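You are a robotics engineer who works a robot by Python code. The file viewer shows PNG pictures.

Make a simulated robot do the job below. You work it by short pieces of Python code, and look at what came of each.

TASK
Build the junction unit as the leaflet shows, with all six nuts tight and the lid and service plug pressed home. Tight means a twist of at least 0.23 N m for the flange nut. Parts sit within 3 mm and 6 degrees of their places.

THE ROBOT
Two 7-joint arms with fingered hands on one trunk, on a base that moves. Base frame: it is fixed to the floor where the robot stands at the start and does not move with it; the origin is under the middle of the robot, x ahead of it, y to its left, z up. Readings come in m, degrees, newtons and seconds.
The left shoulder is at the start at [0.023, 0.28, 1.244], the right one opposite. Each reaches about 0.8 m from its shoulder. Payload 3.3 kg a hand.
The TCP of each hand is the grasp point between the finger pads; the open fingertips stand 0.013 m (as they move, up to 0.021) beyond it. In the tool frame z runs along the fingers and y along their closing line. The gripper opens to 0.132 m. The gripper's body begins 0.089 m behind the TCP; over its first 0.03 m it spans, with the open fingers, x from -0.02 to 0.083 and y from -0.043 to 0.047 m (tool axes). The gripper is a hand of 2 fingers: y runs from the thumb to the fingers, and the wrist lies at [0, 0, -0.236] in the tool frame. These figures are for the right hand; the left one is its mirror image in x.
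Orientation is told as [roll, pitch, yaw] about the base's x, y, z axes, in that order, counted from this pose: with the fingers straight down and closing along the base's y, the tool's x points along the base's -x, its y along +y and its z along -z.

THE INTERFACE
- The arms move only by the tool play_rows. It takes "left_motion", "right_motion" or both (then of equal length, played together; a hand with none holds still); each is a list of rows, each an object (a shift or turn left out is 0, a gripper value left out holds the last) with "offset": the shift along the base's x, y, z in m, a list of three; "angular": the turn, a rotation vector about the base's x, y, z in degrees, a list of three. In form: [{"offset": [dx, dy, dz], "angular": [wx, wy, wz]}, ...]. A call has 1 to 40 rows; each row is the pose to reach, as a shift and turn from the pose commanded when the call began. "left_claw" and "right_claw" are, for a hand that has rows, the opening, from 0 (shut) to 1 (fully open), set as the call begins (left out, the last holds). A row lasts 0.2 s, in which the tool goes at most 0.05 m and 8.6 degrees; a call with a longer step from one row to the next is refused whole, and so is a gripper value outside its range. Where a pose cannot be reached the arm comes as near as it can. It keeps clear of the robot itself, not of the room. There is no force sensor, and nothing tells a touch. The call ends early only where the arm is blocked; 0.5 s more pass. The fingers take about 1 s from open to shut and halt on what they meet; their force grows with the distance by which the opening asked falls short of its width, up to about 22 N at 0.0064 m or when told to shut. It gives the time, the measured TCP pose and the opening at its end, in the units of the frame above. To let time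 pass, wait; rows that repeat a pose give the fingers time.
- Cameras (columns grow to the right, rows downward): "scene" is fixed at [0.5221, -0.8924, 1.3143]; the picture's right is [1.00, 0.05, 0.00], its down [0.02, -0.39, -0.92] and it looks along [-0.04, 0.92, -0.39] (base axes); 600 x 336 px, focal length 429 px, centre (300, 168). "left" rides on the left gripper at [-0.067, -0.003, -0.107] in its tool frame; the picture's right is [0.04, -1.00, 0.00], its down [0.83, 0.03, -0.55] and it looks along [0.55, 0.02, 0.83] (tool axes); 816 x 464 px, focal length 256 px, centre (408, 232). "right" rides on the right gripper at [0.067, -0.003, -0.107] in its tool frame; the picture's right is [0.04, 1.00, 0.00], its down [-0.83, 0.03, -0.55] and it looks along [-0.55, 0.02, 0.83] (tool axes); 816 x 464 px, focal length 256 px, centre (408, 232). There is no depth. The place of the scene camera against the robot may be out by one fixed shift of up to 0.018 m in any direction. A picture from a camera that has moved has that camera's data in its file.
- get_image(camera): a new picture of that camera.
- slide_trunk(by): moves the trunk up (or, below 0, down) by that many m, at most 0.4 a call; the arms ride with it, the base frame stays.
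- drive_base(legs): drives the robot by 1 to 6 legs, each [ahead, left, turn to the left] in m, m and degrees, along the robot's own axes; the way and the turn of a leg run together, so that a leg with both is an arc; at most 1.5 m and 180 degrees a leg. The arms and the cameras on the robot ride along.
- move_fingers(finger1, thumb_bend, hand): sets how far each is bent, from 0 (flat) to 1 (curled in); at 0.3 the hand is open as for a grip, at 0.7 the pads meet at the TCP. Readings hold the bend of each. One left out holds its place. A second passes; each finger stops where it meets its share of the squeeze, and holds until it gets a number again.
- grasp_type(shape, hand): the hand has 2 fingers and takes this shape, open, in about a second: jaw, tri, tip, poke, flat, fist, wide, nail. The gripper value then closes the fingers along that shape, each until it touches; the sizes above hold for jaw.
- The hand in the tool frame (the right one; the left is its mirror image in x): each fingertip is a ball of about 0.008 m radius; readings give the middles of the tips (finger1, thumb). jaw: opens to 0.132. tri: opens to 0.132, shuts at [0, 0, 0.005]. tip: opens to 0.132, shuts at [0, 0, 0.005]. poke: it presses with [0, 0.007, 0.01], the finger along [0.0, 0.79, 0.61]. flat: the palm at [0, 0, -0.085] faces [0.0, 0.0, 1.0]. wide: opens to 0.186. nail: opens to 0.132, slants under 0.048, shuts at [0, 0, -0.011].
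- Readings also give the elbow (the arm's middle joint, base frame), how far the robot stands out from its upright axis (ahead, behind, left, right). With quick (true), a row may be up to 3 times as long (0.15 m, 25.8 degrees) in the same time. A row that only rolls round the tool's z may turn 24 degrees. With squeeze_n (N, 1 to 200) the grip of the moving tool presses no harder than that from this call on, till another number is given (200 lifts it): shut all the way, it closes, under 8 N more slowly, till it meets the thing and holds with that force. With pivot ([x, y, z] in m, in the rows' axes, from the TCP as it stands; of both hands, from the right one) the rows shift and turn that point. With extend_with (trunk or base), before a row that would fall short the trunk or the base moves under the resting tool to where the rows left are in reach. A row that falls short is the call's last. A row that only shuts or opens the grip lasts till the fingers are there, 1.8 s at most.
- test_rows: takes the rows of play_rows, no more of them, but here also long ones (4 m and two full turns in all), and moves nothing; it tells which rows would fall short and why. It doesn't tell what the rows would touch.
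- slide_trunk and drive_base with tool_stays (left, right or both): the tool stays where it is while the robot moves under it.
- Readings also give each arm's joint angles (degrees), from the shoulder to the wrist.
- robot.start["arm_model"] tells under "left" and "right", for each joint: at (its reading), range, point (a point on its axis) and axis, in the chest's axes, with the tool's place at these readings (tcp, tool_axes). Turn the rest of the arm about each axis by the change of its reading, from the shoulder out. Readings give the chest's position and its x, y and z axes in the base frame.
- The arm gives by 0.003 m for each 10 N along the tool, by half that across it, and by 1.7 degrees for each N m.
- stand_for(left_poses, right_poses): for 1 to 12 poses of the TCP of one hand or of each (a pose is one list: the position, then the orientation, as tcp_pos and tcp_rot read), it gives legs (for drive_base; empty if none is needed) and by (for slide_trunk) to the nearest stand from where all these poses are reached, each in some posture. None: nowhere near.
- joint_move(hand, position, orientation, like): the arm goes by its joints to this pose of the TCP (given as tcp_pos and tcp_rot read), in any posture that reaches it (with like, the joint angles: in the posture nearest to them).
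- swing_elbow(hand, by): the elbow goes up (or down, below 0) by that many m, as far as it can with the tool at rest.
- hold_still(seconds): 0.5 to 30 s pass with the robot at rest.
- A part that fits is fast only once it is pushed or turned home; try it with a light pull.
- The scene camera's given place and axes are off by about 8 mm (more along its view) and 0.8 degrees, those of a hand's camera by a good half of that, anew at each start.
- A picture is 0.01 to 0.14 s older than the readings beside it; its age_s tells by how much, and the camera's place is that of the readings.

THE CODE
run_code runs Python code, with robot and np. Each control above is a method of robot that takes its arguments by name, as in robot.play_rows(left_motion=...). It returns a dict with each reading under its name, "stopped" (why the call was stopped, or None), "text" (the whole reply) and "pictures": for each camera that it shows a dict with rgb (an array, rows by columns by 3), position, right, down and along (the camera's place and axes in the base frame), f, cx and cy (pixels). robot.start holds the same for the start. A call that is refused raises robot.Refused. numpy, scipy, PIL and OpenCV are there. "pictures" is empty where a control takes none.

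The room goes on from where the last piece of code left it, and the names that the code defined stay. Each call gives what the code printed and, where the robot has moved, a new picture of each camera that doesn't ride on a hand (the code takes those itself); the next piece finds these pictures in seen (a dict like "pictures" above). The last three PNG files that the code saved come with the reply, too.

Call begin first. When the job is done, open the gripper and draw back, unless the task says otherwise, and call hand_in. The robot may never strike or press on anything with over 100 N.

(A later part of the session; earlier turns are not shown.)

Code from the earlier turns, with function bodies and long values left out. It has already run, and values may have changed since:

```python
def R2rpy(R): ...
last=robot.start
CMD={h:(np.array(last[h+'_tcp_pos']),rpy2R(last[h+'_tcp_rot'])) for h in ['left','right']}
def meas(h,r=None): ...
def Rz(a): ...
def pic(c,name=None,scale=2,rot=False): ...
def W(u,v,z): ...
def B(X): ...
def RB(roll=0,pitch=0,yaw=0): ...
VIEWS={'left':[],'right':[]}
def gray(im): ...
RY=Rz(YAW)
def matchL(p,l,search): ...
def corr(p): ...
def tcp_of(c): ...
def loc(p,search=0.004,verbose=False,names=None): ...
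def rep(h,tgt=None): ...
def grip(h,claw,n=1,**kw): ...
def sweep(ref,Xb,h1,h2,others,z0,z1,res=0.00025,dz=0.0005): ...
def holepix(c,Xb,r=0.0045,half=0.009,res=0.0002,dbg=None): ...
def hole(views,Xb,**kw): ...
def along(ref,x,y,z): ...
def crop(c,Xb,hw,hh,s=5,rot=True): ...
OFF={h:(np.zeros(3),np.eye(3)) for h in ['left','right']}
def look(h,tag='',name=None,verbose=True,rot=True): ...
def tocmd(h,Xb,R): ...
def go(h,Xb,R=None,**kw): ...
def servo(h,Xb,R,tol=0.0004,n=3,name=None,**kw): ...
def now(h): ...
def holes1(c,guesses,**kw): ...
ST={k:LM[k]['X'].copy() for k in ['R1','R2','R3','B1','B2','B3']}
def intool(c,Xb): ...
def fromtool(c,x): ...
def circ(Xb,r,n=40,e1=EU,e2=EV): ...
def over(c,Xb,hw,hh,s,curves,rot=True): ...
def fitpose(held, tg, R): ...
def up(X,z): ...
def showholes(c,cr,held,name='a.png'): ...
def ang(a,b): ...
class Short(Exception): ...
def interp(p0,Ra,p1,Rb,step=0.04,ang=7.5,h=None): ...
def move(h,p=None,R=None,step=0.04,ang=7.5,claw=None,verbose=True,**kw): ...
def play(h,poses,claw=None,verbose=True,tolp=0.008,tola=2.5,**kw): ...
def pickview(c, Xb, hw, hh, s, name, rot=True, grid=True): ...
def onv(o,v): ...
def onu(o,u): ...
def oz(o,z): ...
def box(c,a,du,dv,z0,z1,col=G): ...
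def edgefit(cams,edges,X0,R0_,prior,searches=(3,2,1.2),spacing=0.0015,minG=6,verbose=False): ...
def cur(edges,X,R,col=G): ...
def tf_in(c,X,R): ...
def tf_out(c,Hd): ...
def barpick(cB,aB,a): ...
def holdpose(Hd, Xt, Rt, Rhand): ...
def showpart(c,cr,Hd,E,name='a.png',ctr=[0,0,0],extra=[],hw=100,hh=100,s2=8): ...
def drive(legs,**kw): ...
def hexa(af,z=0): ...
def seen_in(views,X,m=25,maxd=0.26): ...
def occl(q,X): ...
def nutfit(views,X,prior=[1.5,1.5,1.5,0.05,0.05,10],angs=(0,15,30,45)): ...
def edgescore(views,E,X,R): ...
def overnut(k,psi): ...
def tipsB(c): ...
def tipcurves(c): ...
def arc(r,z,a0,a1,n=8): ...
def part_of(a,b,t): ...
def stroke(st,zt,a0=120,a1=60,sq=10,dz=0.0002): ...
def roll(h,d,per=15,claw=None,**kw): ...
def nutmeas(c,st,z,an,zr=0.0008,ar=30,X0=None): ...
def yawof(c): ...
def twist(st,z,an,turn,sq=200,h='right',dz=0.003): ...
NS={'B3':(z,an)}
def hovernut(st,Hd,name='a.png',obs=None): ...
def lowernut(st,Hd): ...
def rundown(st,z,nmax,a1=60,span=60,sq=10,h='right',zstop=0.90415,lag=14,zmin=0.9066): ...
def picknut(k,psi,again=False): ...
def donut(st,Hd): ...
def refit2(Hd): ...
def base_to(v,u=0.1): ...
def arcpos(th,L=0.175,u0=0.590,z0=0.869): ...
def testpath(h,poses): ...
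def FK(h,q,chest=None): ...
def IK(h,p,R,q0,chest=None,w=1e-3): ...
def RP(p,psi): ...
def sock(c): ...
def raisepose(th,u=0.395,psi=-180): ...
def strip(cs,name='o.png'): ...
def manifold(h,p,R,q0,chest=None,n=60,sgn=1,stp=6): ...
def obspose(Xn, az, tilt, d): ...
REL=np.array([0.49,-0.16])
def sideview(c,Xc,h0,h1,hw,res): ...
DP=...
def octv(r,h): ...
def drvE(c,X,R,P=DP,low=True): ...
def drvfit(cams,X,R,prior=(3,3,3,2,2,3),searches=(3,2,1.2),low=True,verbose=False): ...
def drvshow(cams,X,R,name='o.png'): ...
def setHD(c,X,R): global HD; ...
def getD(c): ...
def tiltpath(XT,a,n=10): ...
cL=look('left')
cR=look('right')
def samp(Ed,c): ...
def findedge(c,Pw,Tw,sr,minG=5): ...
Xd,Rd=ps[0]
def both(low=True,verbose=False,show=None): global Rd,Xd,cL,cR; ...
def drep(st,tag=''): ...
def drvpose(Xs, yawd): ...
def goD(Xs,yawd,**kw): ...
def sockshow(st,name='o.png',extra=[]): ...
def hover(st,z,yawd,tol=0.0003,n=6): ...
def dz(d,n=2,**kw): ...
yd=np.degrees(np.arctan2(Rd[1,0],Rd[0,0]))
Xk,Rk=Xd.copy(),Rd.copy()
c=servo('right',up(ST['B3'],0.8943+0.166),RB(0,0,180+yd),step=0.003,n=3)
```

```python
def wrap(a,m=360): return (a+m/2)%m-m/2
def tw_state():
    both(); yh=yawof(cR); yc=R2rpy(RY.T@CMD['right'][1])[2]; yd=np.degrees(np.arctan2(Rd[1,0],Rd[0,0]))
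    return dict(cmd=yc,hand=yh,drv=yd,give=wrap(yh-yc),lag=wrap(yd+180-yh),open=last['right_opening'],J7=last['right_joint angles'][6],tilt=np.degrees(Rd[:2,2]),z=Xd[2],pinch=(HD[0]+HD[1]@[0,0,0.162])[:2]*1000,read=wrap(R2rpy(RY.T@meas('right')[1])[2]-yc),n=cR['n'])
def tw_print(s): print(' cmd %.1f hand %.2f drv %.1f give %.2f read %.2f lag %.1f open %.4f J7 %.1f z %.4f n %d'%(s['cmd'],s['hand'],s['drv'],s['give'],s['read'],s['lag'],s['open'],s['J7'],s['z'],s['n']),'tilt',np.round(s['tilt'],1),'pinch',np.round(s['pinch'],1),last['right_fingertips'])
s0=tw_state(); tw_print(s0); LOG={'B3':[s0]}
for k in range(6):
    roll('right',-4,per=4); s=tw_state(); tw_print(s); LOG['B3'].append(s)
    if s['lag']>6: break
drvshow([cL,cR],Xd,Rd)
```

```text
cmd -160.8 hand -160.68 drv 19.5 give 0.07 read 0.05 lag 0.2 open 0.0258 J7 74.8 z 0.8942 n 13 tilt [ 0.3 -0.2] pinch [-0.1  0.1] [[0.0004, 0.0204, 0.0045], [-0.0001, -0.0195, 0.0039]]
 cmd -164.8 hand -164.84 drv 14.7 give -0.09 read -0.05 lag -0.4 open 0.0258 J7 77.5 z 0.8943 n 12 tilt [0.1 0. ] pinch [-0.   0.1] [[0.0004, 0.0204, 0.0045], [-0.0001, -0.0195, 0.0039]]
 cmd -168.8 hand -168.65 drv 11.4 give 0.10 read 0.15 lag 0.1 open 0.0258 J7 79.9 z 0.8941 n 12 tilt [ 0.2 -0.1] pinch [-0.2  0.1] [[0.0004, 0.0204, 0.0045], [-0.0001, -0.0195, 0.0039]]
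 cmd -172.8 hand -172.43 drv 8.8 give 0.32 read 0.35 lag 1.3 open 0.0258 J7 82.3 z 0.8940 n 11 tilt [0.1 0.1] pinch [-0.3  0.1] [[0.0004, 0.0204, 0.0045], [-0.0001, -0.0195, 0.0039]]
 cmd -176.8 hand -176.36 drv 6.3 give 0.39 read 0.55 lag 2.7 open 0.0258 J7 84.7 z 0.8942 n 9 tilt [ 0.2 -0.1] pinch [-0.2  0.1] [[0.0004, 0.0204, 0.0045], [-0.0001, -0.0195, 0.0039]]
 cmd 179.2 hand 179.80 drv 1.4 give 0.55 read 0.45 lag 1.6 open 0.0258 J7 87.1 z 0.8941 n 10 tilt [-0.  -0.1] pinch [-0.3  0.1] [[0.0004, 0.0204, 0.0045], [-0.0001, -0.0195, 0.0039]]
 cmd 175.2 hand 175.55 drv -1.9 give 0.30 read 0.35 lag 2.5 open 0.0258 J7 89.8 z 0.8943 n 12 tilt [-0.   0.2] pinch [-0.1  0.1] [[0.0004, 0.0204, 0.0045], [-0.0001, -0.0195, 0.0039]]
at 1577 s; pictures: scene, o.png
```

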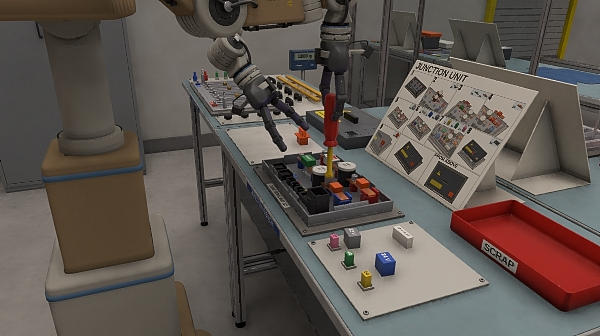

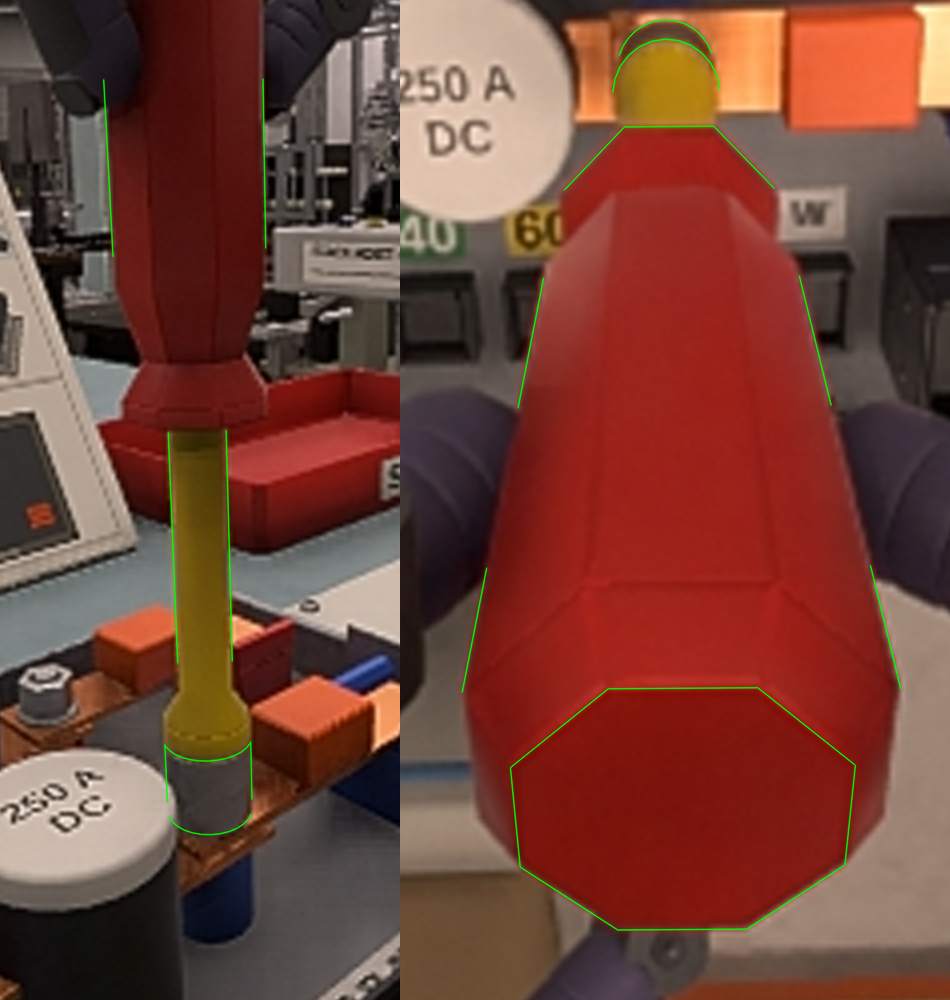

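```python
def lagR(c):
    X,R=getD(c); Ed=[octv(DP['re'],DP['he'])]
    X0_=X+R@[0,0,DP['he']]; Ed=[octv(DP['re'],0)]
    X1,R1=edgefit([c],Ed,X0_,R,(1,1,0.5,0.05,0.05,8),searches=(3,2,1.2,1.2),spacing=0.0005,minG=5)
    M=c['true'][1].T@RY@R1
    return -np.degrees(np.arctan2(M[1,0],M[0,0]))
print([round(lagR(loc(v)),1) for v in VIEWS['right'][-8:]])
for k in range(6):
    roll('right',-4,per=4); s=tw_state(); s['lagR']=lagR(cR); tw_print(s); print('    lagR',round(s['lagR'],1)); LOG['B3'].append(s)
    if s['lagR']>6 or s['give']>0.9: break
drvshow([cL,cR],Xd,Rd)
```

```text
[np.float64(0.5), np.float64(0.2), np.float64(-0.3), np.float64(0.7), np.float64(2.1), np.float64(2.3), np.float64(2.5), np.float64(3.1)]
 cmd 171.2 hand 171.96 drv -4.8 give 0.71 read 0.75 lag 3.2 open 0.0258 J7 92.0 z 0.8943 n 14 tilt [ 0.  -0.1] pinch [-0.1  0.1] [[0.0004, 0.0204, 0.0045], [-0.0001, -0.0195, 0.0039]]
    lagR 3.4
 cmd 167.2 hand 167.63 drv -9.3 give 0.38 read 0.45 lag 3.1 open 0.0258 J7 94.7 z 0.8942 n 14 tilt [-0.   0.1] pinch [-0.1  0.1] [[0.0004, 0.0204, 0.0045], [-0.0001, -0.0195, 0.0039]]
    lagR 2.9
 cmd 163.2 hand 163.89 drv -12.4 give 0.64 read 0.65 lag 3.7 open 0.0258 J7 97.0 z 0.8942 n 13 tilt [-0.1 -0.1] pinch [-0.1  0.1] [[0.0004, 0.0204, 0.0045], [-0.0001, -0.0195, 0.0039]]
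    lagR 4.3
 cmd 159.2 hand 159.65 drv -16.7 give 0.40 read 0.35 lag 3.6 open 0.0258 J7 99.5 z 0.8942 n 13 tilt [-0.2 -0.2] pinch [-0.1  0. ] [[0.0004, 0.0204, 0.0045], [-0.0001, -0.0195, 0.0039]]
    lagR 3.3
 cmd 155.2 hand 155.81 drv -20.1 give 0.56 read 0.45 lag 4.1 open 0.0258 J7 101.8 z 0.8942 n 15 tilt [-0.1 -0.1] pinch [-0.1  0. ] [[0.0004, 0.0204, 0.0045], [-0.0001, -0.0195, 0.0039]]
    lagR 4.3
 cmd 151.2 hand 152.15 drv -23.8 give 0.90 read 1.05 lag 4.0 open 0.0258 J7 104.1 z 0.8942 n 13 tilt [-0.1 -0. ] pinch [-0.1  0.1] [[0.0004, 0.0204, 0.0045], [-0.0001, -0.0195, 0.0039]]
    lagR 4.7
at 1583 s; pictures: scene, o.png
```

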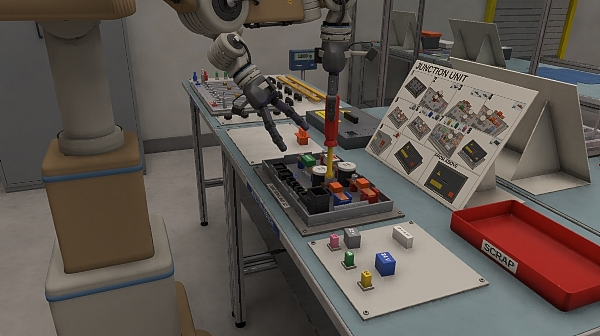

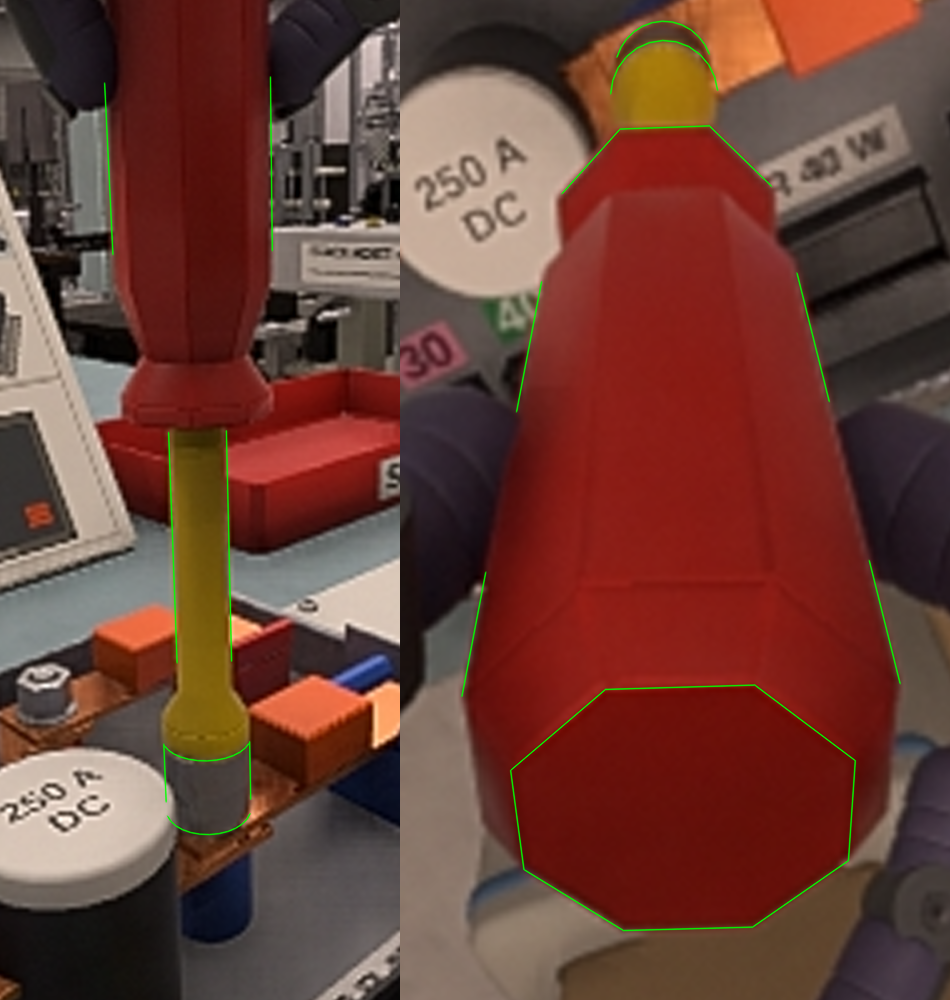

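```python
def yawavg(n=2):
    return np.mean([yawof(look('right',verbose=False)) for _ in range(n)])
y1=yawavg(); J1_=last['right_joint angles']
grip('right',0.037/0.132); y2=yawavg(); print(y1,y2,'torque',(y1-y2)/1.7,J1_,last['right_joint angles'])
s=tw_state(); tw_print(s); print(lagR(cR))
```

```text
152.15074579857844 151.35925646531766 torque 0.46558196074163805 [41.3, -9.5, -20.9, 57.6, 36.7, -101.4, 104.1] [41.5, -9.6, -20.9, 57.4, 37.0, -101.4, 104.6]
 cmd 151.2 hand 151.36 drv -21.9 give 0.11 read 0.05 lag 6.7 open 0.0369 J7 104.6 z 0.8941 n 12 tilt [-0.1  0.1] pinch [-0.3 -0.1] [[-0.0003, 0.0265, 0.0047], [-0.0001, -0.0272, 0.0039]]
6.835228248273573
at 1587 s; pictures: scene
```

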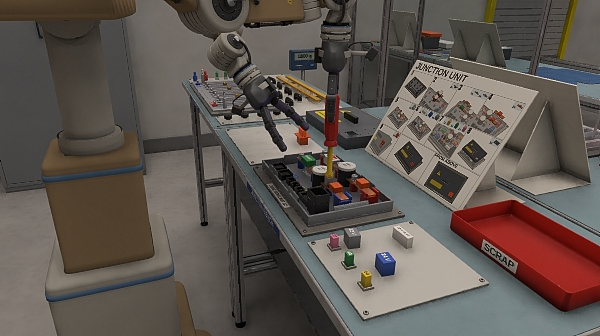

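```python
TQ={'B3':0.47}
def liftoff(st):
    both(); yd=np.degrees(np.arctan2(Rd[1,0],Rd[0,0])); Xk,Rk=Xd.copy(),Rd.copy()
    ax=Xd+Rd@[0,0,0.162]
    go('right',np.array([ax[0],ax[1],Xd[2]+0.166]),RB(0,0,180+yd+1.5),step=0.003,ang=4); c=look('right',verbose=False); setHD(c,Xk,Rk)
    grip('right',0.0,squeeze_n=200); both(); drep(st,'regrip')
    dz(0.012,4); both(); drep(st,'lift'); assert Xd[2]>0.904, 'driver did not come up'
    dz(0.022,3); both(); drep(st,'clear')
liftoff('B3'); print([nutmeas(cL,'B3',0.9033,25,0.0004,30)]); sockshow('B3')
for v in VIEWS['right'][::-1]:
    if abs(R2rpy(RY.T@v['tcp'][1])[1]-44)<1: break
c_=loc(v)
for px in [(758,730),(720,702),(620,695),(762,900)]: print([oz((c_,px[0]/2,px[1]/2),z)[:2]-[-0.160,-0.365] for z in (0.1,0.2,0.3)])
```

```text
regrip sock-stud mm [-0.08  0.  ] z 0.895 tilt [-0.19  0.01] hex 16.1 in tool [  0.2  -0.6 164.8] pinch [-0.3 -0.4] n 9 15 J7 99.3
lift sock-stud mm [0.22 0.66] z 0.908 tilt [-0.2  -0.16] hex 16.8 in tool [ -0.   -1.  164.9] pinch [-0.3 -0.4] n 9 14 J7 99.6
clear sock-stud mm [0.03 1.15] z 0.9299 tilt [-0.21 -0.14] hex 16.8 in tool [ -0.1  -1.  165. ] pinch [-0.4 -0.3] n 7 14 J7 100.2
[(0.9033, 21.0)]
[array([ 0.2196, -0.2482]), array([ 0.2506, -0.2555]), array([ 0.2816, -0.2628])]
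[array([ 0.2658, -0.1775]), array([ 0.2921, -0.192 ]), array([ 0.3185, -0.2064])]
[array([0.2749, 0.0031]), array([ 0.3003, -0.0295]), array([ 0.3257, -0.062 ])]
[array([-0.0495, -0.2663]), array([ 0.0085, -0.2718]), array([ 0.0666, -0.2773])]
at 1594 s; pictures: scene, o.png
```

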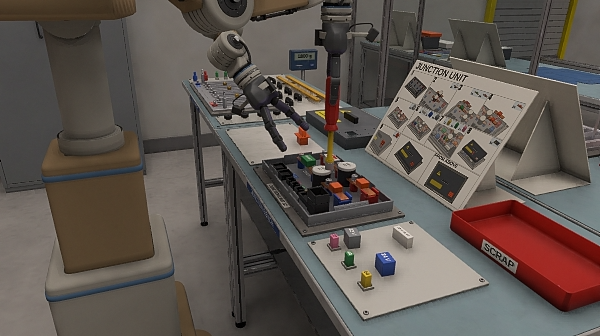

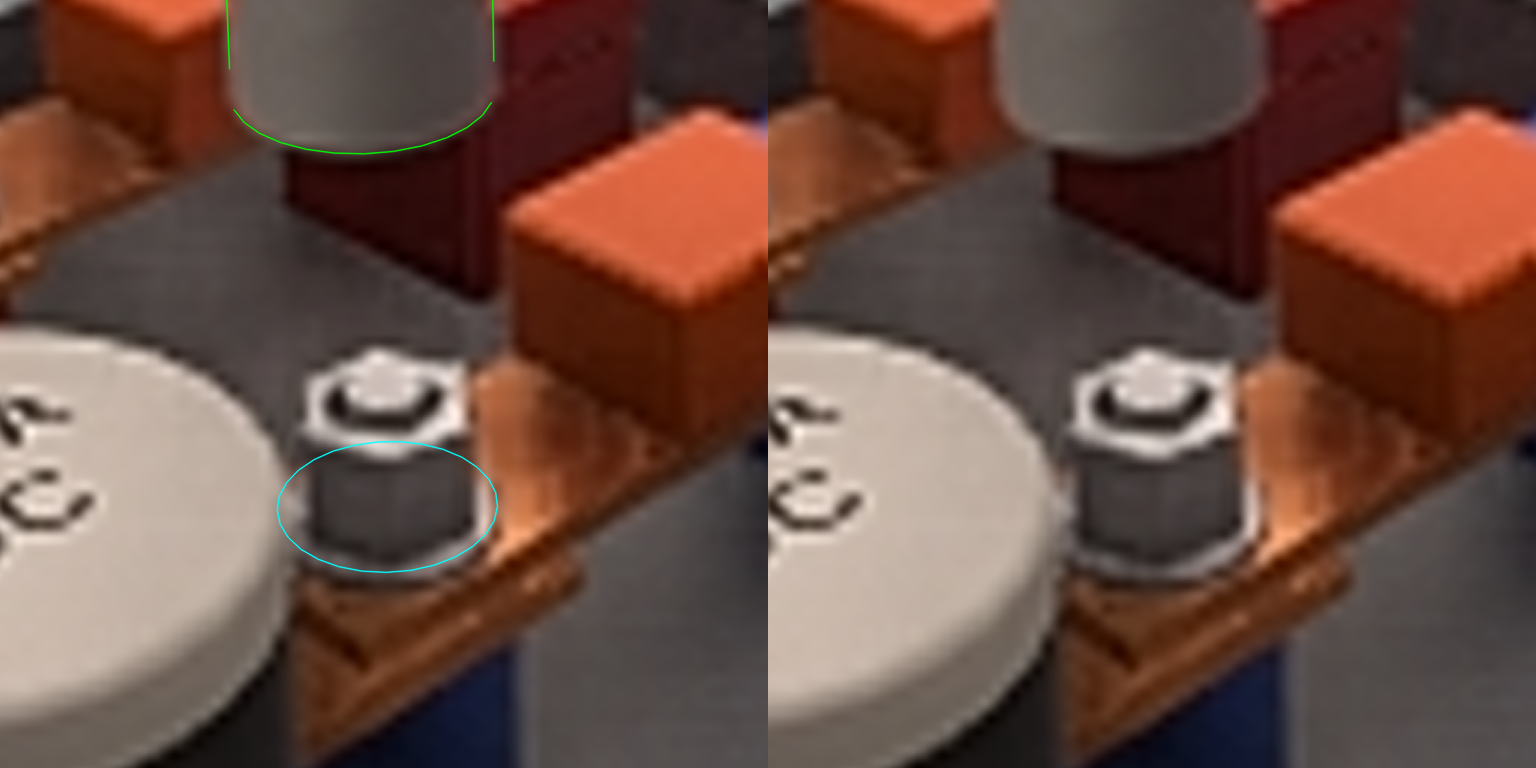

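```python
def tostud(st,rel=REL):
    bx=B([*last['robot x, y, heading'][:2],0]); tx=B(meas('right')[0])
    base_to(ST[st][1]-rel[1],ST[st][0]-rel[0]); both()
def engage(st,j7=-135):
    z,an=nutmeas(cL,st,NS[st][0],NS[st][1],0.0004,12); print('nut',st,NS[st],'->',z,an)
    an=0.5*(an+NS[st][1]); z=NS[st][0]
    yd=np.degrees(np.arctan2(Rd[1,0],Rd[0,0])); d=last['right_joint angles'][6]-j7
    d=d+wrap(an-37.5-(yd+d),60); yt=yd+d
    if abs(d)>1: roll('right',d,per=20)
    both(); goD(up(ST[st],0.925),yt,step=0.01); both(); goD(up(ST[st],0.913),yt); both(); drep(st,'above')
    hover(st,0.907,yt,tol=0.00035)
    dz(z-0.0022-Xd[2],4); both(); drep(st,'down'); 
    if Xd[2]>z-0.0012: print('NOT ON'); return False
    dz(z-0.0078-Xd[2],4); both(); drep(st,'down')
    return Xd[2]<z-0.0065
tostud('R3'); print(engage('R3',-100)); sockshow('R3'); pic('scene','s.png',2);
```

```text
drive None base [ 0.0516 -0.0819] 25.5
nut R3 (0.9039, 66.0) -> 0.904 65.0
above sock-stud mm [-0.29 -0.29] z 0.9133 tilt [0.17 0.12] hex 6.1 in tool [  0.4  -1.  164.4] pinch [-0.2 -0.4] n 10 13 J7 -58.4
hover sock-stud mm [1.   0.64] z 0.907 tilt [-0.29 -0.16] hex 4.1 in tool [  0.6  -1.1 164.5] pinch [-0.2 -0.5] n 10 12 J7 -57.6
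hover sock-stud mm [-1.05  0.03] z 0.9071 tilt [0.32 0.02] hex 5.5 in tool [  0.3  -1.  164.4] pinch [-0.1 -0.5] n 10 13 J7 -58.9
hover sock-stud mm [ 0.7  -0.26] z 0.9074 tilt [-0.04  0.23] hex 6.0 in tool [  0.3  -1.  164.5] pinch [-0.2 -0.4] n 10 12 J7 -58.6
hover sock-stud mm [-0.12  0.67] z 0.9066 tilt [-0.2  -0.35] hex 3.8 in tool [  0.4  -1.  164.4] pinch [ 0.1 -0.5] n 10 12 J7 -58.2
hover sock-stud mm [ 0.17 -0.32] z 0.9072 tilt [0.11 0.24] hex 8.0 in tool [  0.4  -1.  164.3] pinch [-0.2 -0.4] n 10 13 J7 -59.5
hover sock-stud mm [-0.46  0.49] z 0.9074 tilt [-0.03 -0.36] hex 2.4 in tool [  0.3  -1.  164.3] pinch [ 0.1 -0.6] n 10 12 J7 -57.7
down sock-stud mm [-0.48  0.45] z 0.9009 tilt [-0.09 -0.18] hex 2.1 in tool [  0.5  -1.5 164.3] pinch [ 0.2 -0.5] n 10 14 J7 -57.9
down sock-stud mm [-0.37  0.49] z 0.8969 tilt [-0.06 -0.35] hex 2.5 in tool [  0.3  -1.  164.3] pinch [ 0.1 -0.5] n 10 14 J7 -58.2
True
at 1615 s; pictures: scene, o.png, s.png
```

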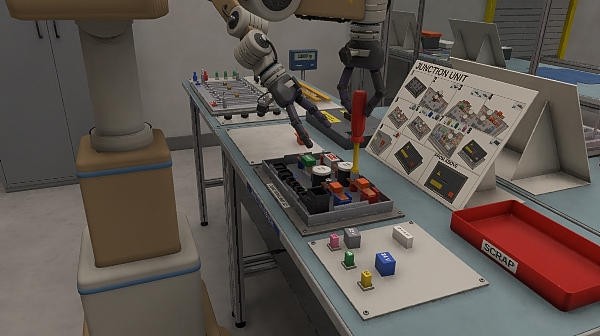

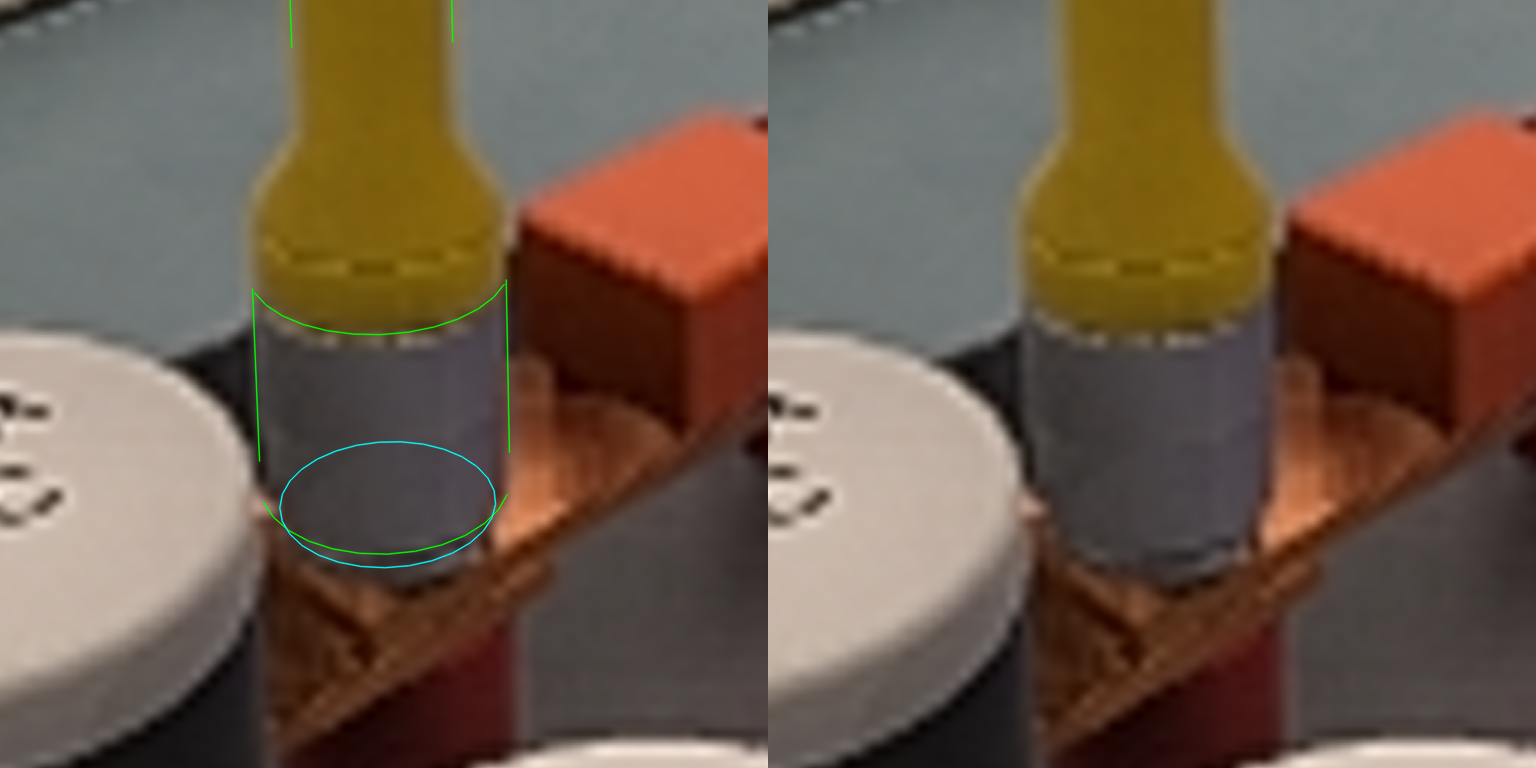

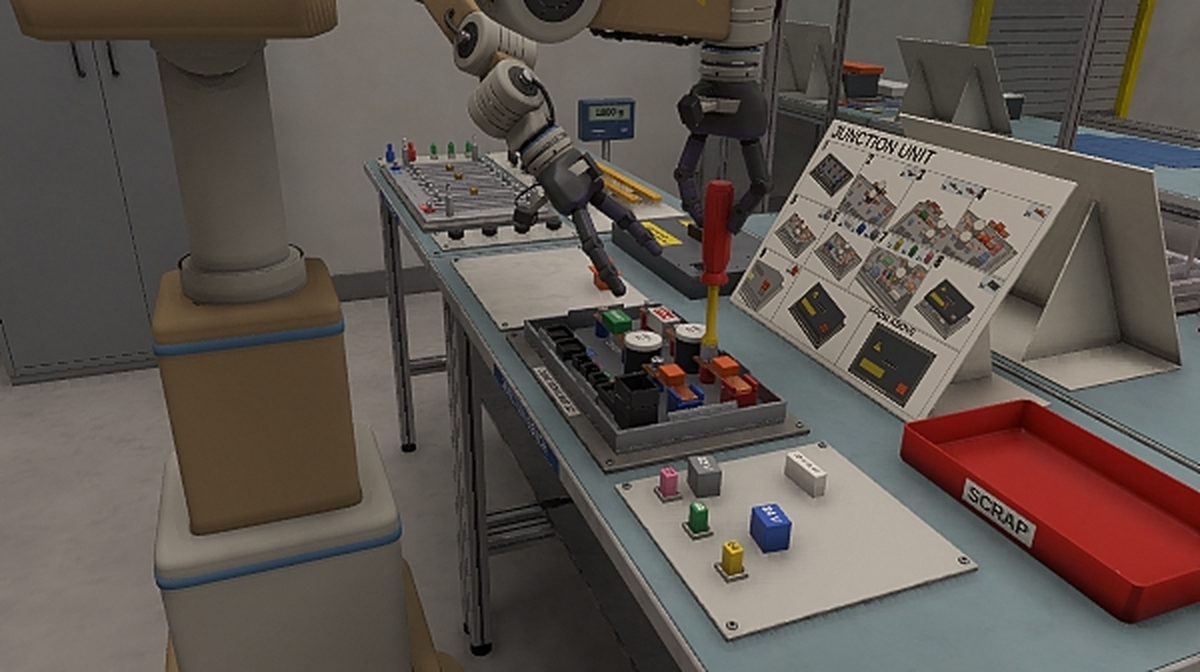

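```python
def tighten(st,target=4.2,maxn=45):
    both(); l0=np.mean([lagR(cR),lagR(look('right',verbose=False))]); tot=0; lg=0; LOG.setdefault(st,[]); print('lag0',round(l0,1)); prev=0
    for k in range(maxn):
        d=14 if lg<1.3 else (8 if lg<2.8 else 5)
        if last['right_joint angles'][6]+d>168: print('wrist range used'); return False
        if Xd[2]>0.8956: 
            p,R=CMD['right']; play('right',[(p+[0,0,-0.0004],R@Rz(d))],verbose=False) if d<=8 else (dz(-0.0004,1),roll('right',-d,per=d))
        else: roll('right',-d,per=d)
        tot+=d; s=tw_state(); lg=lagR(cR)-l0; s['lagR']=lg; LOG[st].append(s)
        print(' %3d lag %.1f give %.2f read %.2f drv %.1f J7 %.0f z %.4f n %d open %.4f'%(tot,lg,s['give'],s['read'],s['drv'],s['J7'],s['z'],s['n'],s['open']),np.round(s['tilt'],1),np.round(s['pinch'],1))
        if np.abs(s['pinch']).max()>2.5 or np.abs(s['tilt']).max()>1.5: print('driver shifted'); return False
        if (lg+prev)/2>target or lg>target+1.5: return True
        prev=lg
    return False
def torque(st):
    y1=yawavg(); grip('right',0.037/0.132); y2=yawavg(); TQ[st]=round(wrap(y1-y2)/1.7,2); print('spring',round(wrap(y1-y2),2),'torque',TQ[st]); return TQ[st]
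ok=tighten('R3'); print(ok)
if ok: torque('R3')
```

```text
lag0 -1.3
  14 lag 0.0 give 0.11 read 0.14 drv -165.9 J7 -50 z 0.8955 n 17 open 0.0257 [ 0.2 -0.4] [-0.4 -0.4]
  28 lag -0.1 give 0.13 read 0.04 drv 178.9 J7 -42 z 0.8956 n 16 open 0.0257 [ 0.2 -0.6] [-0.2 -0.4]
  42 lag 0.8 give -0.12 read 0.04 drv 165.4 J7 -33 z 0.8955 n 14 open 0.0257 [ 0.1 -0.6] [-0.4 -0.5]
  56 lag -0.4 give 0.01 read 0.04 drv 153.2 J7 -24 z 0.8953 n 17 open 0.0257 [ 0.1 -0.5] [-0.6 -0.3]
  70 lag 1.1 give -0.01 read 0.14 drv 141.0 J7 -16 z 0.8952 n 17 open 0.0257 [ 0.2 -0.8] [-1.  -0.2]
  84 lag -1.6 give 0.10 read 0.24 drv 125.0 J7 -7 z 0.8954 n 12 open 0.0257 [ 0.  -0.7] [-0.7 -0.4]
  98 lag 0.6 give 0.20 read 0.24 drv 112.0 J7 2 z 0.8953 n 11 open 0.0257 [-0.1 -0.5] [-0.6 -0.3]
 112 lag 1.8 give -0.14 read -0.16 drv 99.2 J7 11 z 0.8953 n 11 open 0.0257 [-0.1 -0.5] [-0.6 -0.3]
 120 lag 2.1 give -0.11 read -0.06 drv 90.9 J7 16 z 0.8953 n 11 open 0.0257 [-0.3 -0.5] [-0.5 -0.3]
 128 lag 2.3 give -0.07 read -0.06 drv 83.1 J7 22 z 0.8953 n 9 open 0.0257 [-0.4 -0.4] [-0.5 -0.2]
 136 lag 2.5 give 0.24 read 0.24 drv 76.0 J7 26 z 0.8952 n 8 open 0.0257 [-0.4 -0.4] [-0.4 -0.2]
 144 lag 2.6 give 0.01 read -0.06 drv 68.4 J7 32 z 0.8954 n 11 open 0.0257 [-0.1 -0.4] [-0.3 -0.3]
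 152 lag 3.6 give 0.01 read 0.14 drv 61.5 J7 37 z 0.8953 n 10 open 0.0257 [-0.3 -0.6] [-0.4 -0.3]
 157 lag 4.1 give 0.06 read 0.14 drv 56.0 J7 40 z 0.8953 n 8 open 0.0257 [-0.2 -0.7] [-0.4 -0.4]
 162 lag 4.0 give -0.08 read -0.06 drv 52.2 J7 43 z 0.8955 n 10 open 0.0257 [-0.4 -0.6] [-0.2 -0.3]
 167 lag 3.9 give 0.36 read 0.44 drv 46.9 J7 46 z 0.8953 n 9 open 0.0257 [-0.1 -0.5] [-0.3 -0.3]
 172 lag 4.2 give 0.25 read 0.24 drv 42.3 J7 49 z 0.8954 n 9 open 0.0257 [-0.3 -0.5] [-0.2 -0.4]
 177 lag 4.5 give 0.23 read 0.24 drv 38.0 J7 52 z 0.8954 n 8 open 0.0257 [-0.2 -0.7] [-0.2 -0.4]
True
spring 0.52 torque 0.3
at 1641 s; pictures: scene
```

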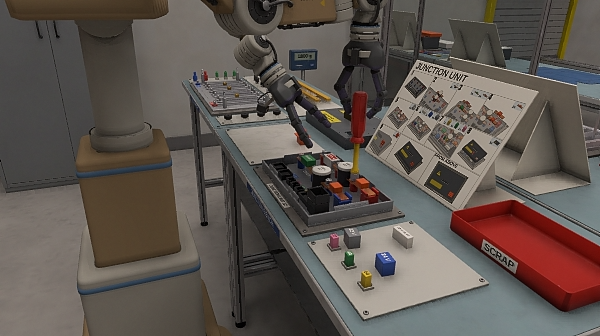

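```python
def regrip(st,back=0.0):
    both(); yd=np.degrees(np.arctan2(Rd[1,0],Rd[0,0])); Xk,Rk=Xd.copy(),Rd.copy()
    ax=Xd+Rd@[0,0,0.162]
    go('right',np.array([ax[0],ax[1],Xd[2]+0.1655]),RB(0,0,180+yd+back),step=0.003,ang=4); c=look('right',verbose=False); setHD(c,Xk,Rk)
    grip('right',0.0,squeeze_n=200); both(); drep(st,'regrip')
def more(st,deg):
    regrip(st); n=int(round(deg/5))
    for k in range(n):
        roll('right',-5,per=5); s=tw_state(); lg=lagR(cR)
        print(' %3d lag %.1f give %.2f read %.2f drv %.1f J7 %.0f z %.4f n %d open %.4f'%(5*k+5,lg,s['give'],s['read'],s['drv'],s['J7'],s['z'],s['n'],s['open']),np.round(s['tilt'],1),np.round(s['pinch'],1))
        if lg>7 or np.abs(s['pinch']).max()>2.5: break
    return torque(st)
more('R3',25)
```

```text
regrip sock-stud mm [ 0.02 -0.04] z 0.8944 tilt [ 0.05 -0.18] hex 17.6 in tool [  0.5  -0.6 164.9] pinch [0.4 0.4] n 10 8 J7 48.5
   5 lag 1.4 give 0.40 read 0.33 drv 37.7 J7 52 z 0.8944 n 8 open 0.0253 [ 0.1 -0.1] [0.4 0.4]
  10 lag 2.5 give 0.65 read 0.63 drv 34.1 J7 55 z 0.8945 n 10 open 0.0253 [ 0.2 -0.1] [0.4 0.3]
  15 lag 3.4 give 0.34 read 0.43 drv 29.5 J7 58 z 0.8944 n 5 open 0.0253 [ 0.2 -0.2] [0.4 0.3]
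  20 lag 3.5 give 0.51 read 0.63 drv 24.8 J7 61 z 0.8944 n 7 open 0.0253 [ 0.2 -0.2] [0.4 0.3]
  25 lag 3.1 give 0.73 read 0.73 drv 19.5 J7 64 z 0.8947 n 7 open 0.0253 [ 0.1 -0.2] [0.6 0.3]
spring 0.62 torque 0.37
at 1653 s; pictures: scene
```

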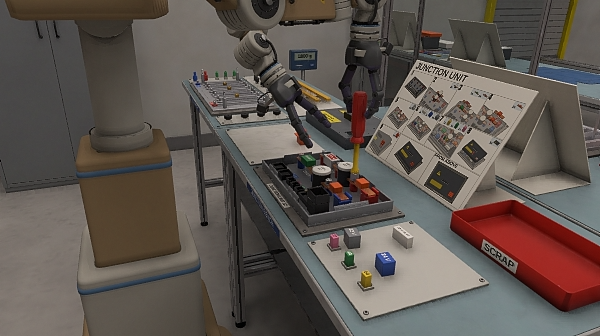

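```python
more('R3',25); liftoff('R3'); print(nutmeas(cL,'R3',0.9033,30,0.0004,30))
def hover(st,z,yawd,tol=0.0004,n=6):
    goD(up(ST[st],z),yawd); both(); drep(st,'hover')
    for i in range(n):
        e=ST[st][:2]-Xd[:2]
        if np.linalg.norm(e)<tol: break
        p,R=CMD['right']; play('right',[(p+W(*(0.5*e),0),R)],verbose=False); both(); drep(st,'hover')
tostud('R2'); print(engage('R2',-135)); sockshow('R2')
```

```text
regrip sock-stud mm [0.04 0.05] z 0.8942 tilt [-0.12 -0.09] hex 0.7 in tool [  0.7   0.4 165.1] pinch [-0.2  0.5] n 10 7 J7 60.0
   5 lag 3.6 give 0.41 read 0.50 drv 21.3 J7 63 z 0.8942 n 7 open 0.0263 [ 0.  -0.1] [-0.1  0.5]
  10 lag 5.3 give 0.53 read 0.50 drv 17.7 J7 66 z 0.8944 n 7 open 0.0262 [ 0. -0.] [0.  0.5]
  15 lag 5.7 give 0.72 read 0.60 drv 13.2 J7 68 z 0.8945 n 8 open 0.0262 [-0.1 -0.1] [0.2 0.5]
  20 lag 6.5 give 0.56 read 0.50 drv 8.6 J7 72 z 0.8944 n 9 open 0.0262 [0. 0.] [-0.   0.5]
  25 lag 5.8 give 0.84 read 0.80 drv 2.2 J7 74 z 0.8943 n 8 open 0.0262 [-0.1 -0.1] [-0.1  0.4]
spring 0.77 torque 0.45
regrip sock-stud mm [-0.11  0.13] z 0.8942 tilt [-0.08  0.02] hex 45.1 in tool [ -0.4  -0.7 165. ] pinch [-0.1 -0. ] n 10 8 J7 69.5
lift sock-stud mm [-0.4   0.37] z 0.9075 tilt [ 0.   -0.12] hex 45.0 in tool [ -0.6  -1.1 164.9] pinch [0. 0.] n 10 10 J7 69.6
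clear sock-stud mm [-0.94  1.04] z 0.9282 tilt [-0.03 -0.13] hex 45.0 in tool [ -0.5  -1.1 164.9] pinch [-0. -0.] n 10 10 J7 70.2
(0.9035, 53.0)
drive None base [ 0.0522 -0.0031] 25.7
nut R2 (0.904, 66.0) -> 0.9042 62.5
above sock-stud mm [0.08 0.41] z 0.913 tilt [-0.1  -0.19] hex 4.5 in tool [ -0.2  -1.2 164.8] pinch [-0.1 -0.2] n 15 12 J7 -66.6
hover sock-stud mm [-0.24  0.11] z 0.9072 tilt [-0.1  -0.15] hex 4.4 in tool [ -0.1  -1.3 164.7] pinch [ 0.  -0.2] n 14 13 J7 -66.5
down sock-stud mm [-0.32  0.26] z 0.9019 tilt [0.19 0.04] hex 4.1 in tool [  0.9  -1.4 164.5] pinch [ 0.  -0.2] n 15 12 J7 -66.4
down sock-stud mm [-0.21  0.3 ] z 0.8957 tilt [ 0.14 -0.14] hex 3.9 in tool [  0.6  -1.  164.7] pinch [ 0.1 -0.2] n 14 11 J7 -66.4
True
at 1687 s; pictures: scene, o.png
```

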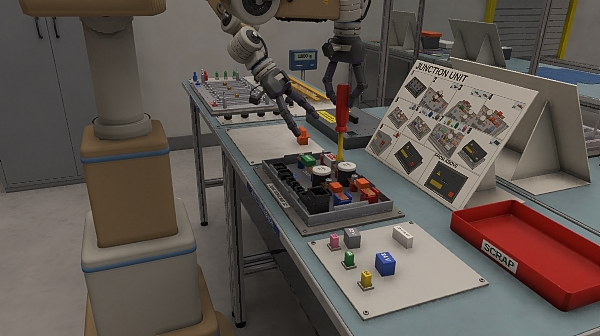

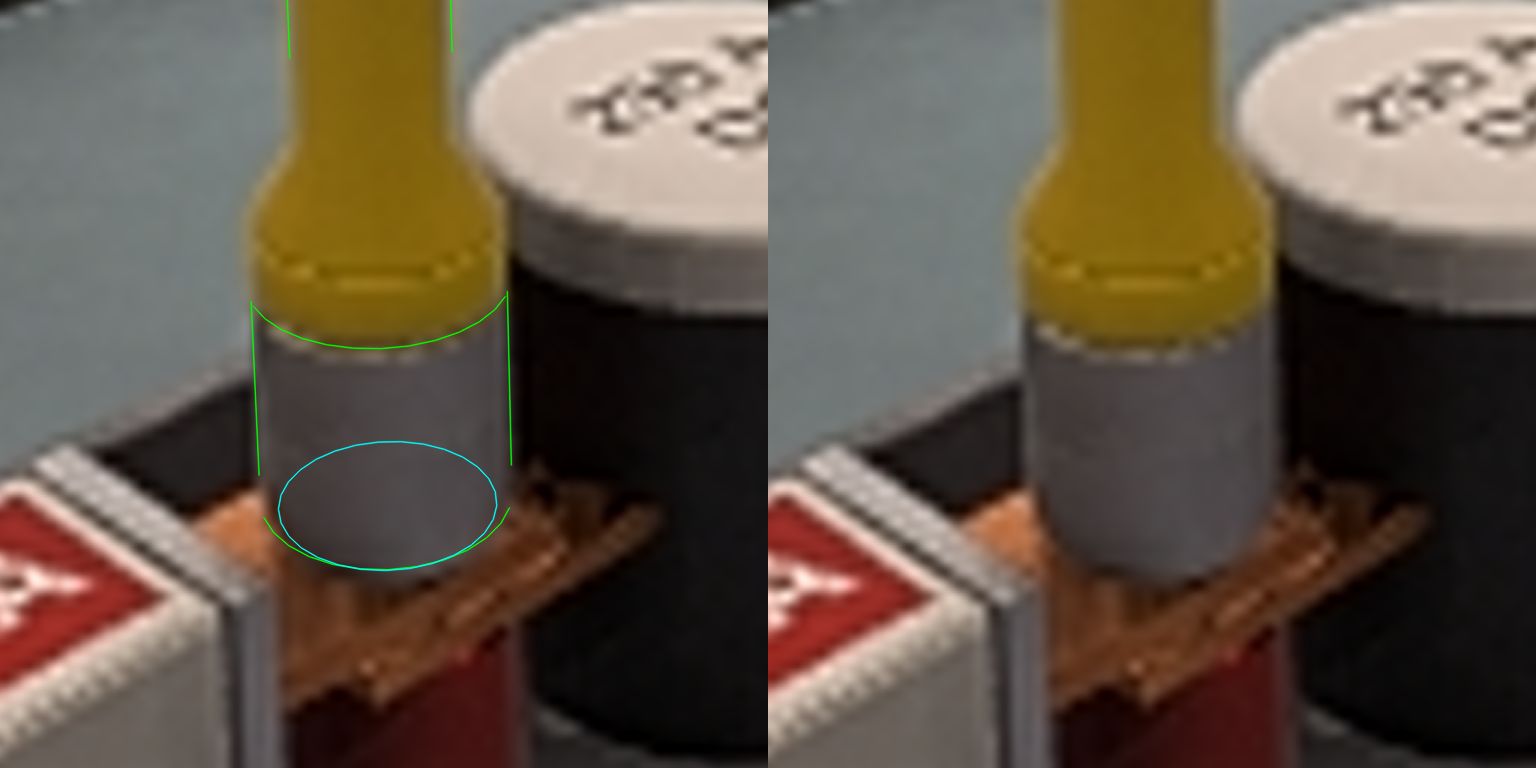

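```python
def finish(st):
    ok=tighten(st); print(ok)
    if not ok: return False
    t=torque(st)
    for k in range(3):
        if t>=0.40: break
        t=more(st,10+5*int(min(5,np.ceil((0.44-t)/0.0045/5))))
    return t>=0.38
print(finish('R2'),TQ)
```

```text
lag0 0.7
  14 lag 0.1 give 0.14 read 0.16 drv -166.9 J7 -58 z 0.8949 n 11 open 0.0264 [0.3 0.1] [-0.1 -0.2]
  28 lag 0.7 give 0.13 read 0.16 drv 178.7 J7 -49 z 0.8951 n 12 open 0.0264 [-0.1  0.2] [ 0.  -0.2]
  42 lag -0.0 give 0.13 read 0.16 drv 166.1 J7 -40 z 0.8947 n 13 open 0.0264 [0.  0.3] [-0.2 -0.2]
  56 lag -1.2 give -0.06 read -0.04 drv 152.8 J7 -31 z 0.8945 n 21 open 0.0264 [0.1 0.2] [-0.3 -0.2]
  70 lag -0.5 give 0.06 read 0.06 drv 139.7 J7 -22 z 0.8945 n 16 open 0.0264 [0.1 0.1] [-0.5 -0.1]
  84 lag -1.2 give -0.04 read -0.04 drv 126.5 J7 -13 z 0.8944 n 12 open 0.0264 [-0.1  0.2] [-0.4 -0.1]
  98 lag 0.3 give -0.01 read -0.04 drv 112.7 J7 -4 z 0.8946 n 14 open 0.0263 [-0.1  0.3] [-0.3 -0.1]
 112 lag 0.6 give -0.16 read -0.14 drv 98.3 J7 5 z 0.8951 n 12 open 0.0263 [0.1 0.1] [-0.3 -0.1]
 126 lag 0.5 give -0.17 read -0.14 drv 84.4 J7 14 z 0.8951 n 10 open 0.0263 [-0.1  0.1] [-0.2 -0. ]
 140 lag 0.4 give -0.03 read 0.06 drv 70.9 J7 23 z 0.8951 n 12 open 0.0263 [ 0.1 -0.2] [-0.1 -0.1]
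 154 lag 0.8 give 0.06 read 0.06 drv 56.4 J7 32 z 0.8950 n 12 open 0.0263 [-0.1 -0. ] [-0.1 -0.1]
 168 lag 0.7 give 0.16 read 0.16 drv 43.3 J7 41 z 0.8950 n 8 open 0.0263 [-0.2 -0. ] [-0.1 -0.1]
 182 lag 1.1 give -0.03 read -0.04 drv 29.4 J7 50 z 0.8949 n 7 open 0.0263 [-0.1  0.2] [-0.2 -0.1]
 196 lag 1.0 give 0.21 read 0.26 drv 15.1 J7 58 z 0.8951 n 9 open 0.0263 [-0.3  0.1] [-0.  -0.1]
 210 lag 1.8 give 0.24 read 0.26 drv 1.7 J7 67 z 0.8947 n 9 open 0.0263 [-0.2  0.2] [-0.3 -0.1]
 218 lag 3.0 give 0.23 read 0.26 drv -4.3 J7 72 z 0.8950 n 8 open 0.0263 [-0.1  0.1] [-0.1 -0.1]
 223 lag 3.1 give 0.00 read 0.06 drv -9.5 J7 75 z 0.8950 n 9 open 0.0263 [0.  0.3] [-0.1 -0.1]
 228 lag 2.8 give 0.20 read 0.26 drv -14.1 J7 78 z 0.8948 n 7 open 0.0263 [0.1 0.3] [-0.2 -0.1]
 233 lag 3.8 give 0.09 read 0.26 drv -19.1 J7 81 z 0.8948 n 8 open 0.0263 [0.2 0.2] [-0.2 -0.1]
 238 lag 3.3 give 0.03 read 0.06 drv -24.5 J7 87 z 0.8947 n 9 open 0.0263 [-0.1  0.3] [-0.2 -0.1]
 243 lag 3.3 give 0.26 read 0.26 drv -29.7 J7 90 z 0.8946 n 8 open 0.0263 [0.1 0.4] [-0.3  0. ]
 248 lag 3.8 give 0.26 read 0.16 drv -34.0 J7 96 z 0.8947 n 7 open 0.0263 [0.1 0.2] [-0.2 -0. ]
 253 lag 4.6 give 0.21 read 0.26 drv -37.9 J7 99 z 0.8948 n 7 open 0.0263 [0.2 0.3] [-0.1  0. ]
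True
spring 0.06 torque 0.04
regrip sock-stud mm [-0.2  -0.02] z 0.8947 tilt [-0.03 -0.02] hex 1.2 in tool [  0.    0.4 164.2] pinch [-0.2  0.1] n 15 7 J7 95.0
   5 lag 3.7 give 0.30 read 0.29 drv -38.1 J7 98 z 0.8948 n 7 open 0.0263 [-0.  0.] [-0.1  0.1]
  10 lag 5.3 give 0.62 read 0.59 drv -40.8 J7 103 z 0.8947 n 8 open 0.0263 [-0.3  0.1] [-0.2  0.1]
  15 lag 5.7 give 0.74 read 0.79 drv -44.6 J7 108 z 0.8948 n 8 open 0.0264 [-0.1  0.1] [-0.   0.2]
  20 lag 6.3 give 0.64 read 0.69 drv -49.7 J7 113 z 0.8948 n 10 open 0.0263 [-0.1  0.1] [-0.   0.1]
  25 lag 6.3 give 0.62 read 0.59 drv -54.9 J7 118 z 0.8949 n 7 open 0.0263 [0. 0.] [-0.   0.2]
  30 lag 7.0 give 0.96 read 0.99 drv -59.3 J7 122 z 0.8950 n 7 open 0.0263 [-0.1  0.1] [0.1 0.1]
  35 lag 7.1 give 0.93 read 0.89 drv -64.2 J7 128 z 0.8949 n 8 open 0.0264 [ 0. -0.] [0.  0.1]
spring 0.74 torque 0.44
True {'B3': 0.47, 'R3': np.float64(0.45), 'R2': np.float64(0.44)}
at 1732 s; pictures: scene
```

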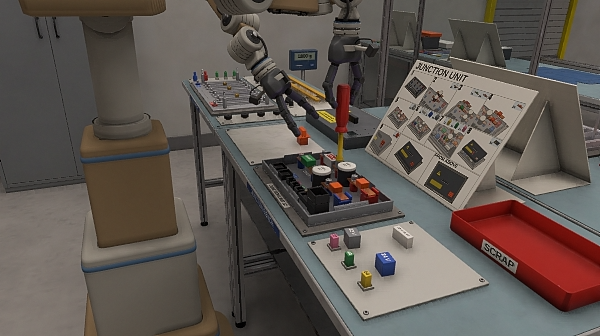

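```python
def more(st,deg,rg=True,meas_=True,lagmax=10):
    if rg: regrip(st)
    n=int(round(deg/5)); l0=lagR(cR); gs=[]
    for k in range(n):
        if last['right_joint angles'][6]>164: print('range'); break
        roll('right',-5,per=5); s=tw_state(); lg=lagR(cR); gs.append(s['give'])
        print(' %3d lag %.1f give %.2f read %.2f drv %.1f J7 %.0f z %.4f n %d open %.4f'%(5*k+5,lg,s['give'],s['read'],s['drv'],s['J7'],s['z'],s['n'],s['open']),np.round(s['tilt'],1),np.round(s['pinch'],1))
        if lg>lagmax or np.abs(s['pinch']).max()>2.5: break
    print('mean give last 4',np.mean(gs[-4:]).round(2))
    if meas_: return torque(st)
more('R2',35)
```

```text
regrip sock-stud mm [-0.17 -0.04] z 0.8941 tilt [-0.2  -0.06] hex 35.8 in tool [ -1.3  -0.7 165.2] pinch [-0.4  0.1] n 15 7 J7 122.2
   5 lag 3.9 give 0.46 read 0.59 drv -63.4 J7 125 z 0.8942 n 7 open 0.0264 [-0.1  0. ] [-0.3  0.1]
  10 lag 6.4 give 0.65 read 0.59 drv -65.3 J7 127 z 0.8941 n 8 open 0.0268 [-0.1 -0.2] [-0.4  0. ]
  15 lag 6.9 give 0.73 read 0.79 drv -69.8 J7 132 z 0.8942 n 8 open 0.0268 [-0.1 -0.2] [-0.4 -0. ]
  20 lag 7.0 give 0.71 read 0.69 drv -74.6 J7 136 z 0.8943 n 10 open 0.0268 [-0.3 -0.2] [-0.3 -0.1]
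  25 lag 7.9 give 0.80 read 0.79 drv -80.6 J7 141 z 0.8941 n 10 open 0.0268 [-0.1 -0. ] [-0.4 -0.1]
  30 lag 7.6 give 0.97 read 0.99 drv -83.7 J7 146 z 0.8942 n 10 open 0.0268 [-0.2 -0.2] [-0.4 -0. ]
  35 lag 6.9 give 0.94 read 0.89 drv -86.0 J7 152 z 0.8941 n 9 open 0.0268 [-0.2 -0.2] [-0.5  0. ]
mean give last 4 0.85
spring 0.89 torque 0.52
at 1748 s; pictures: scene
```

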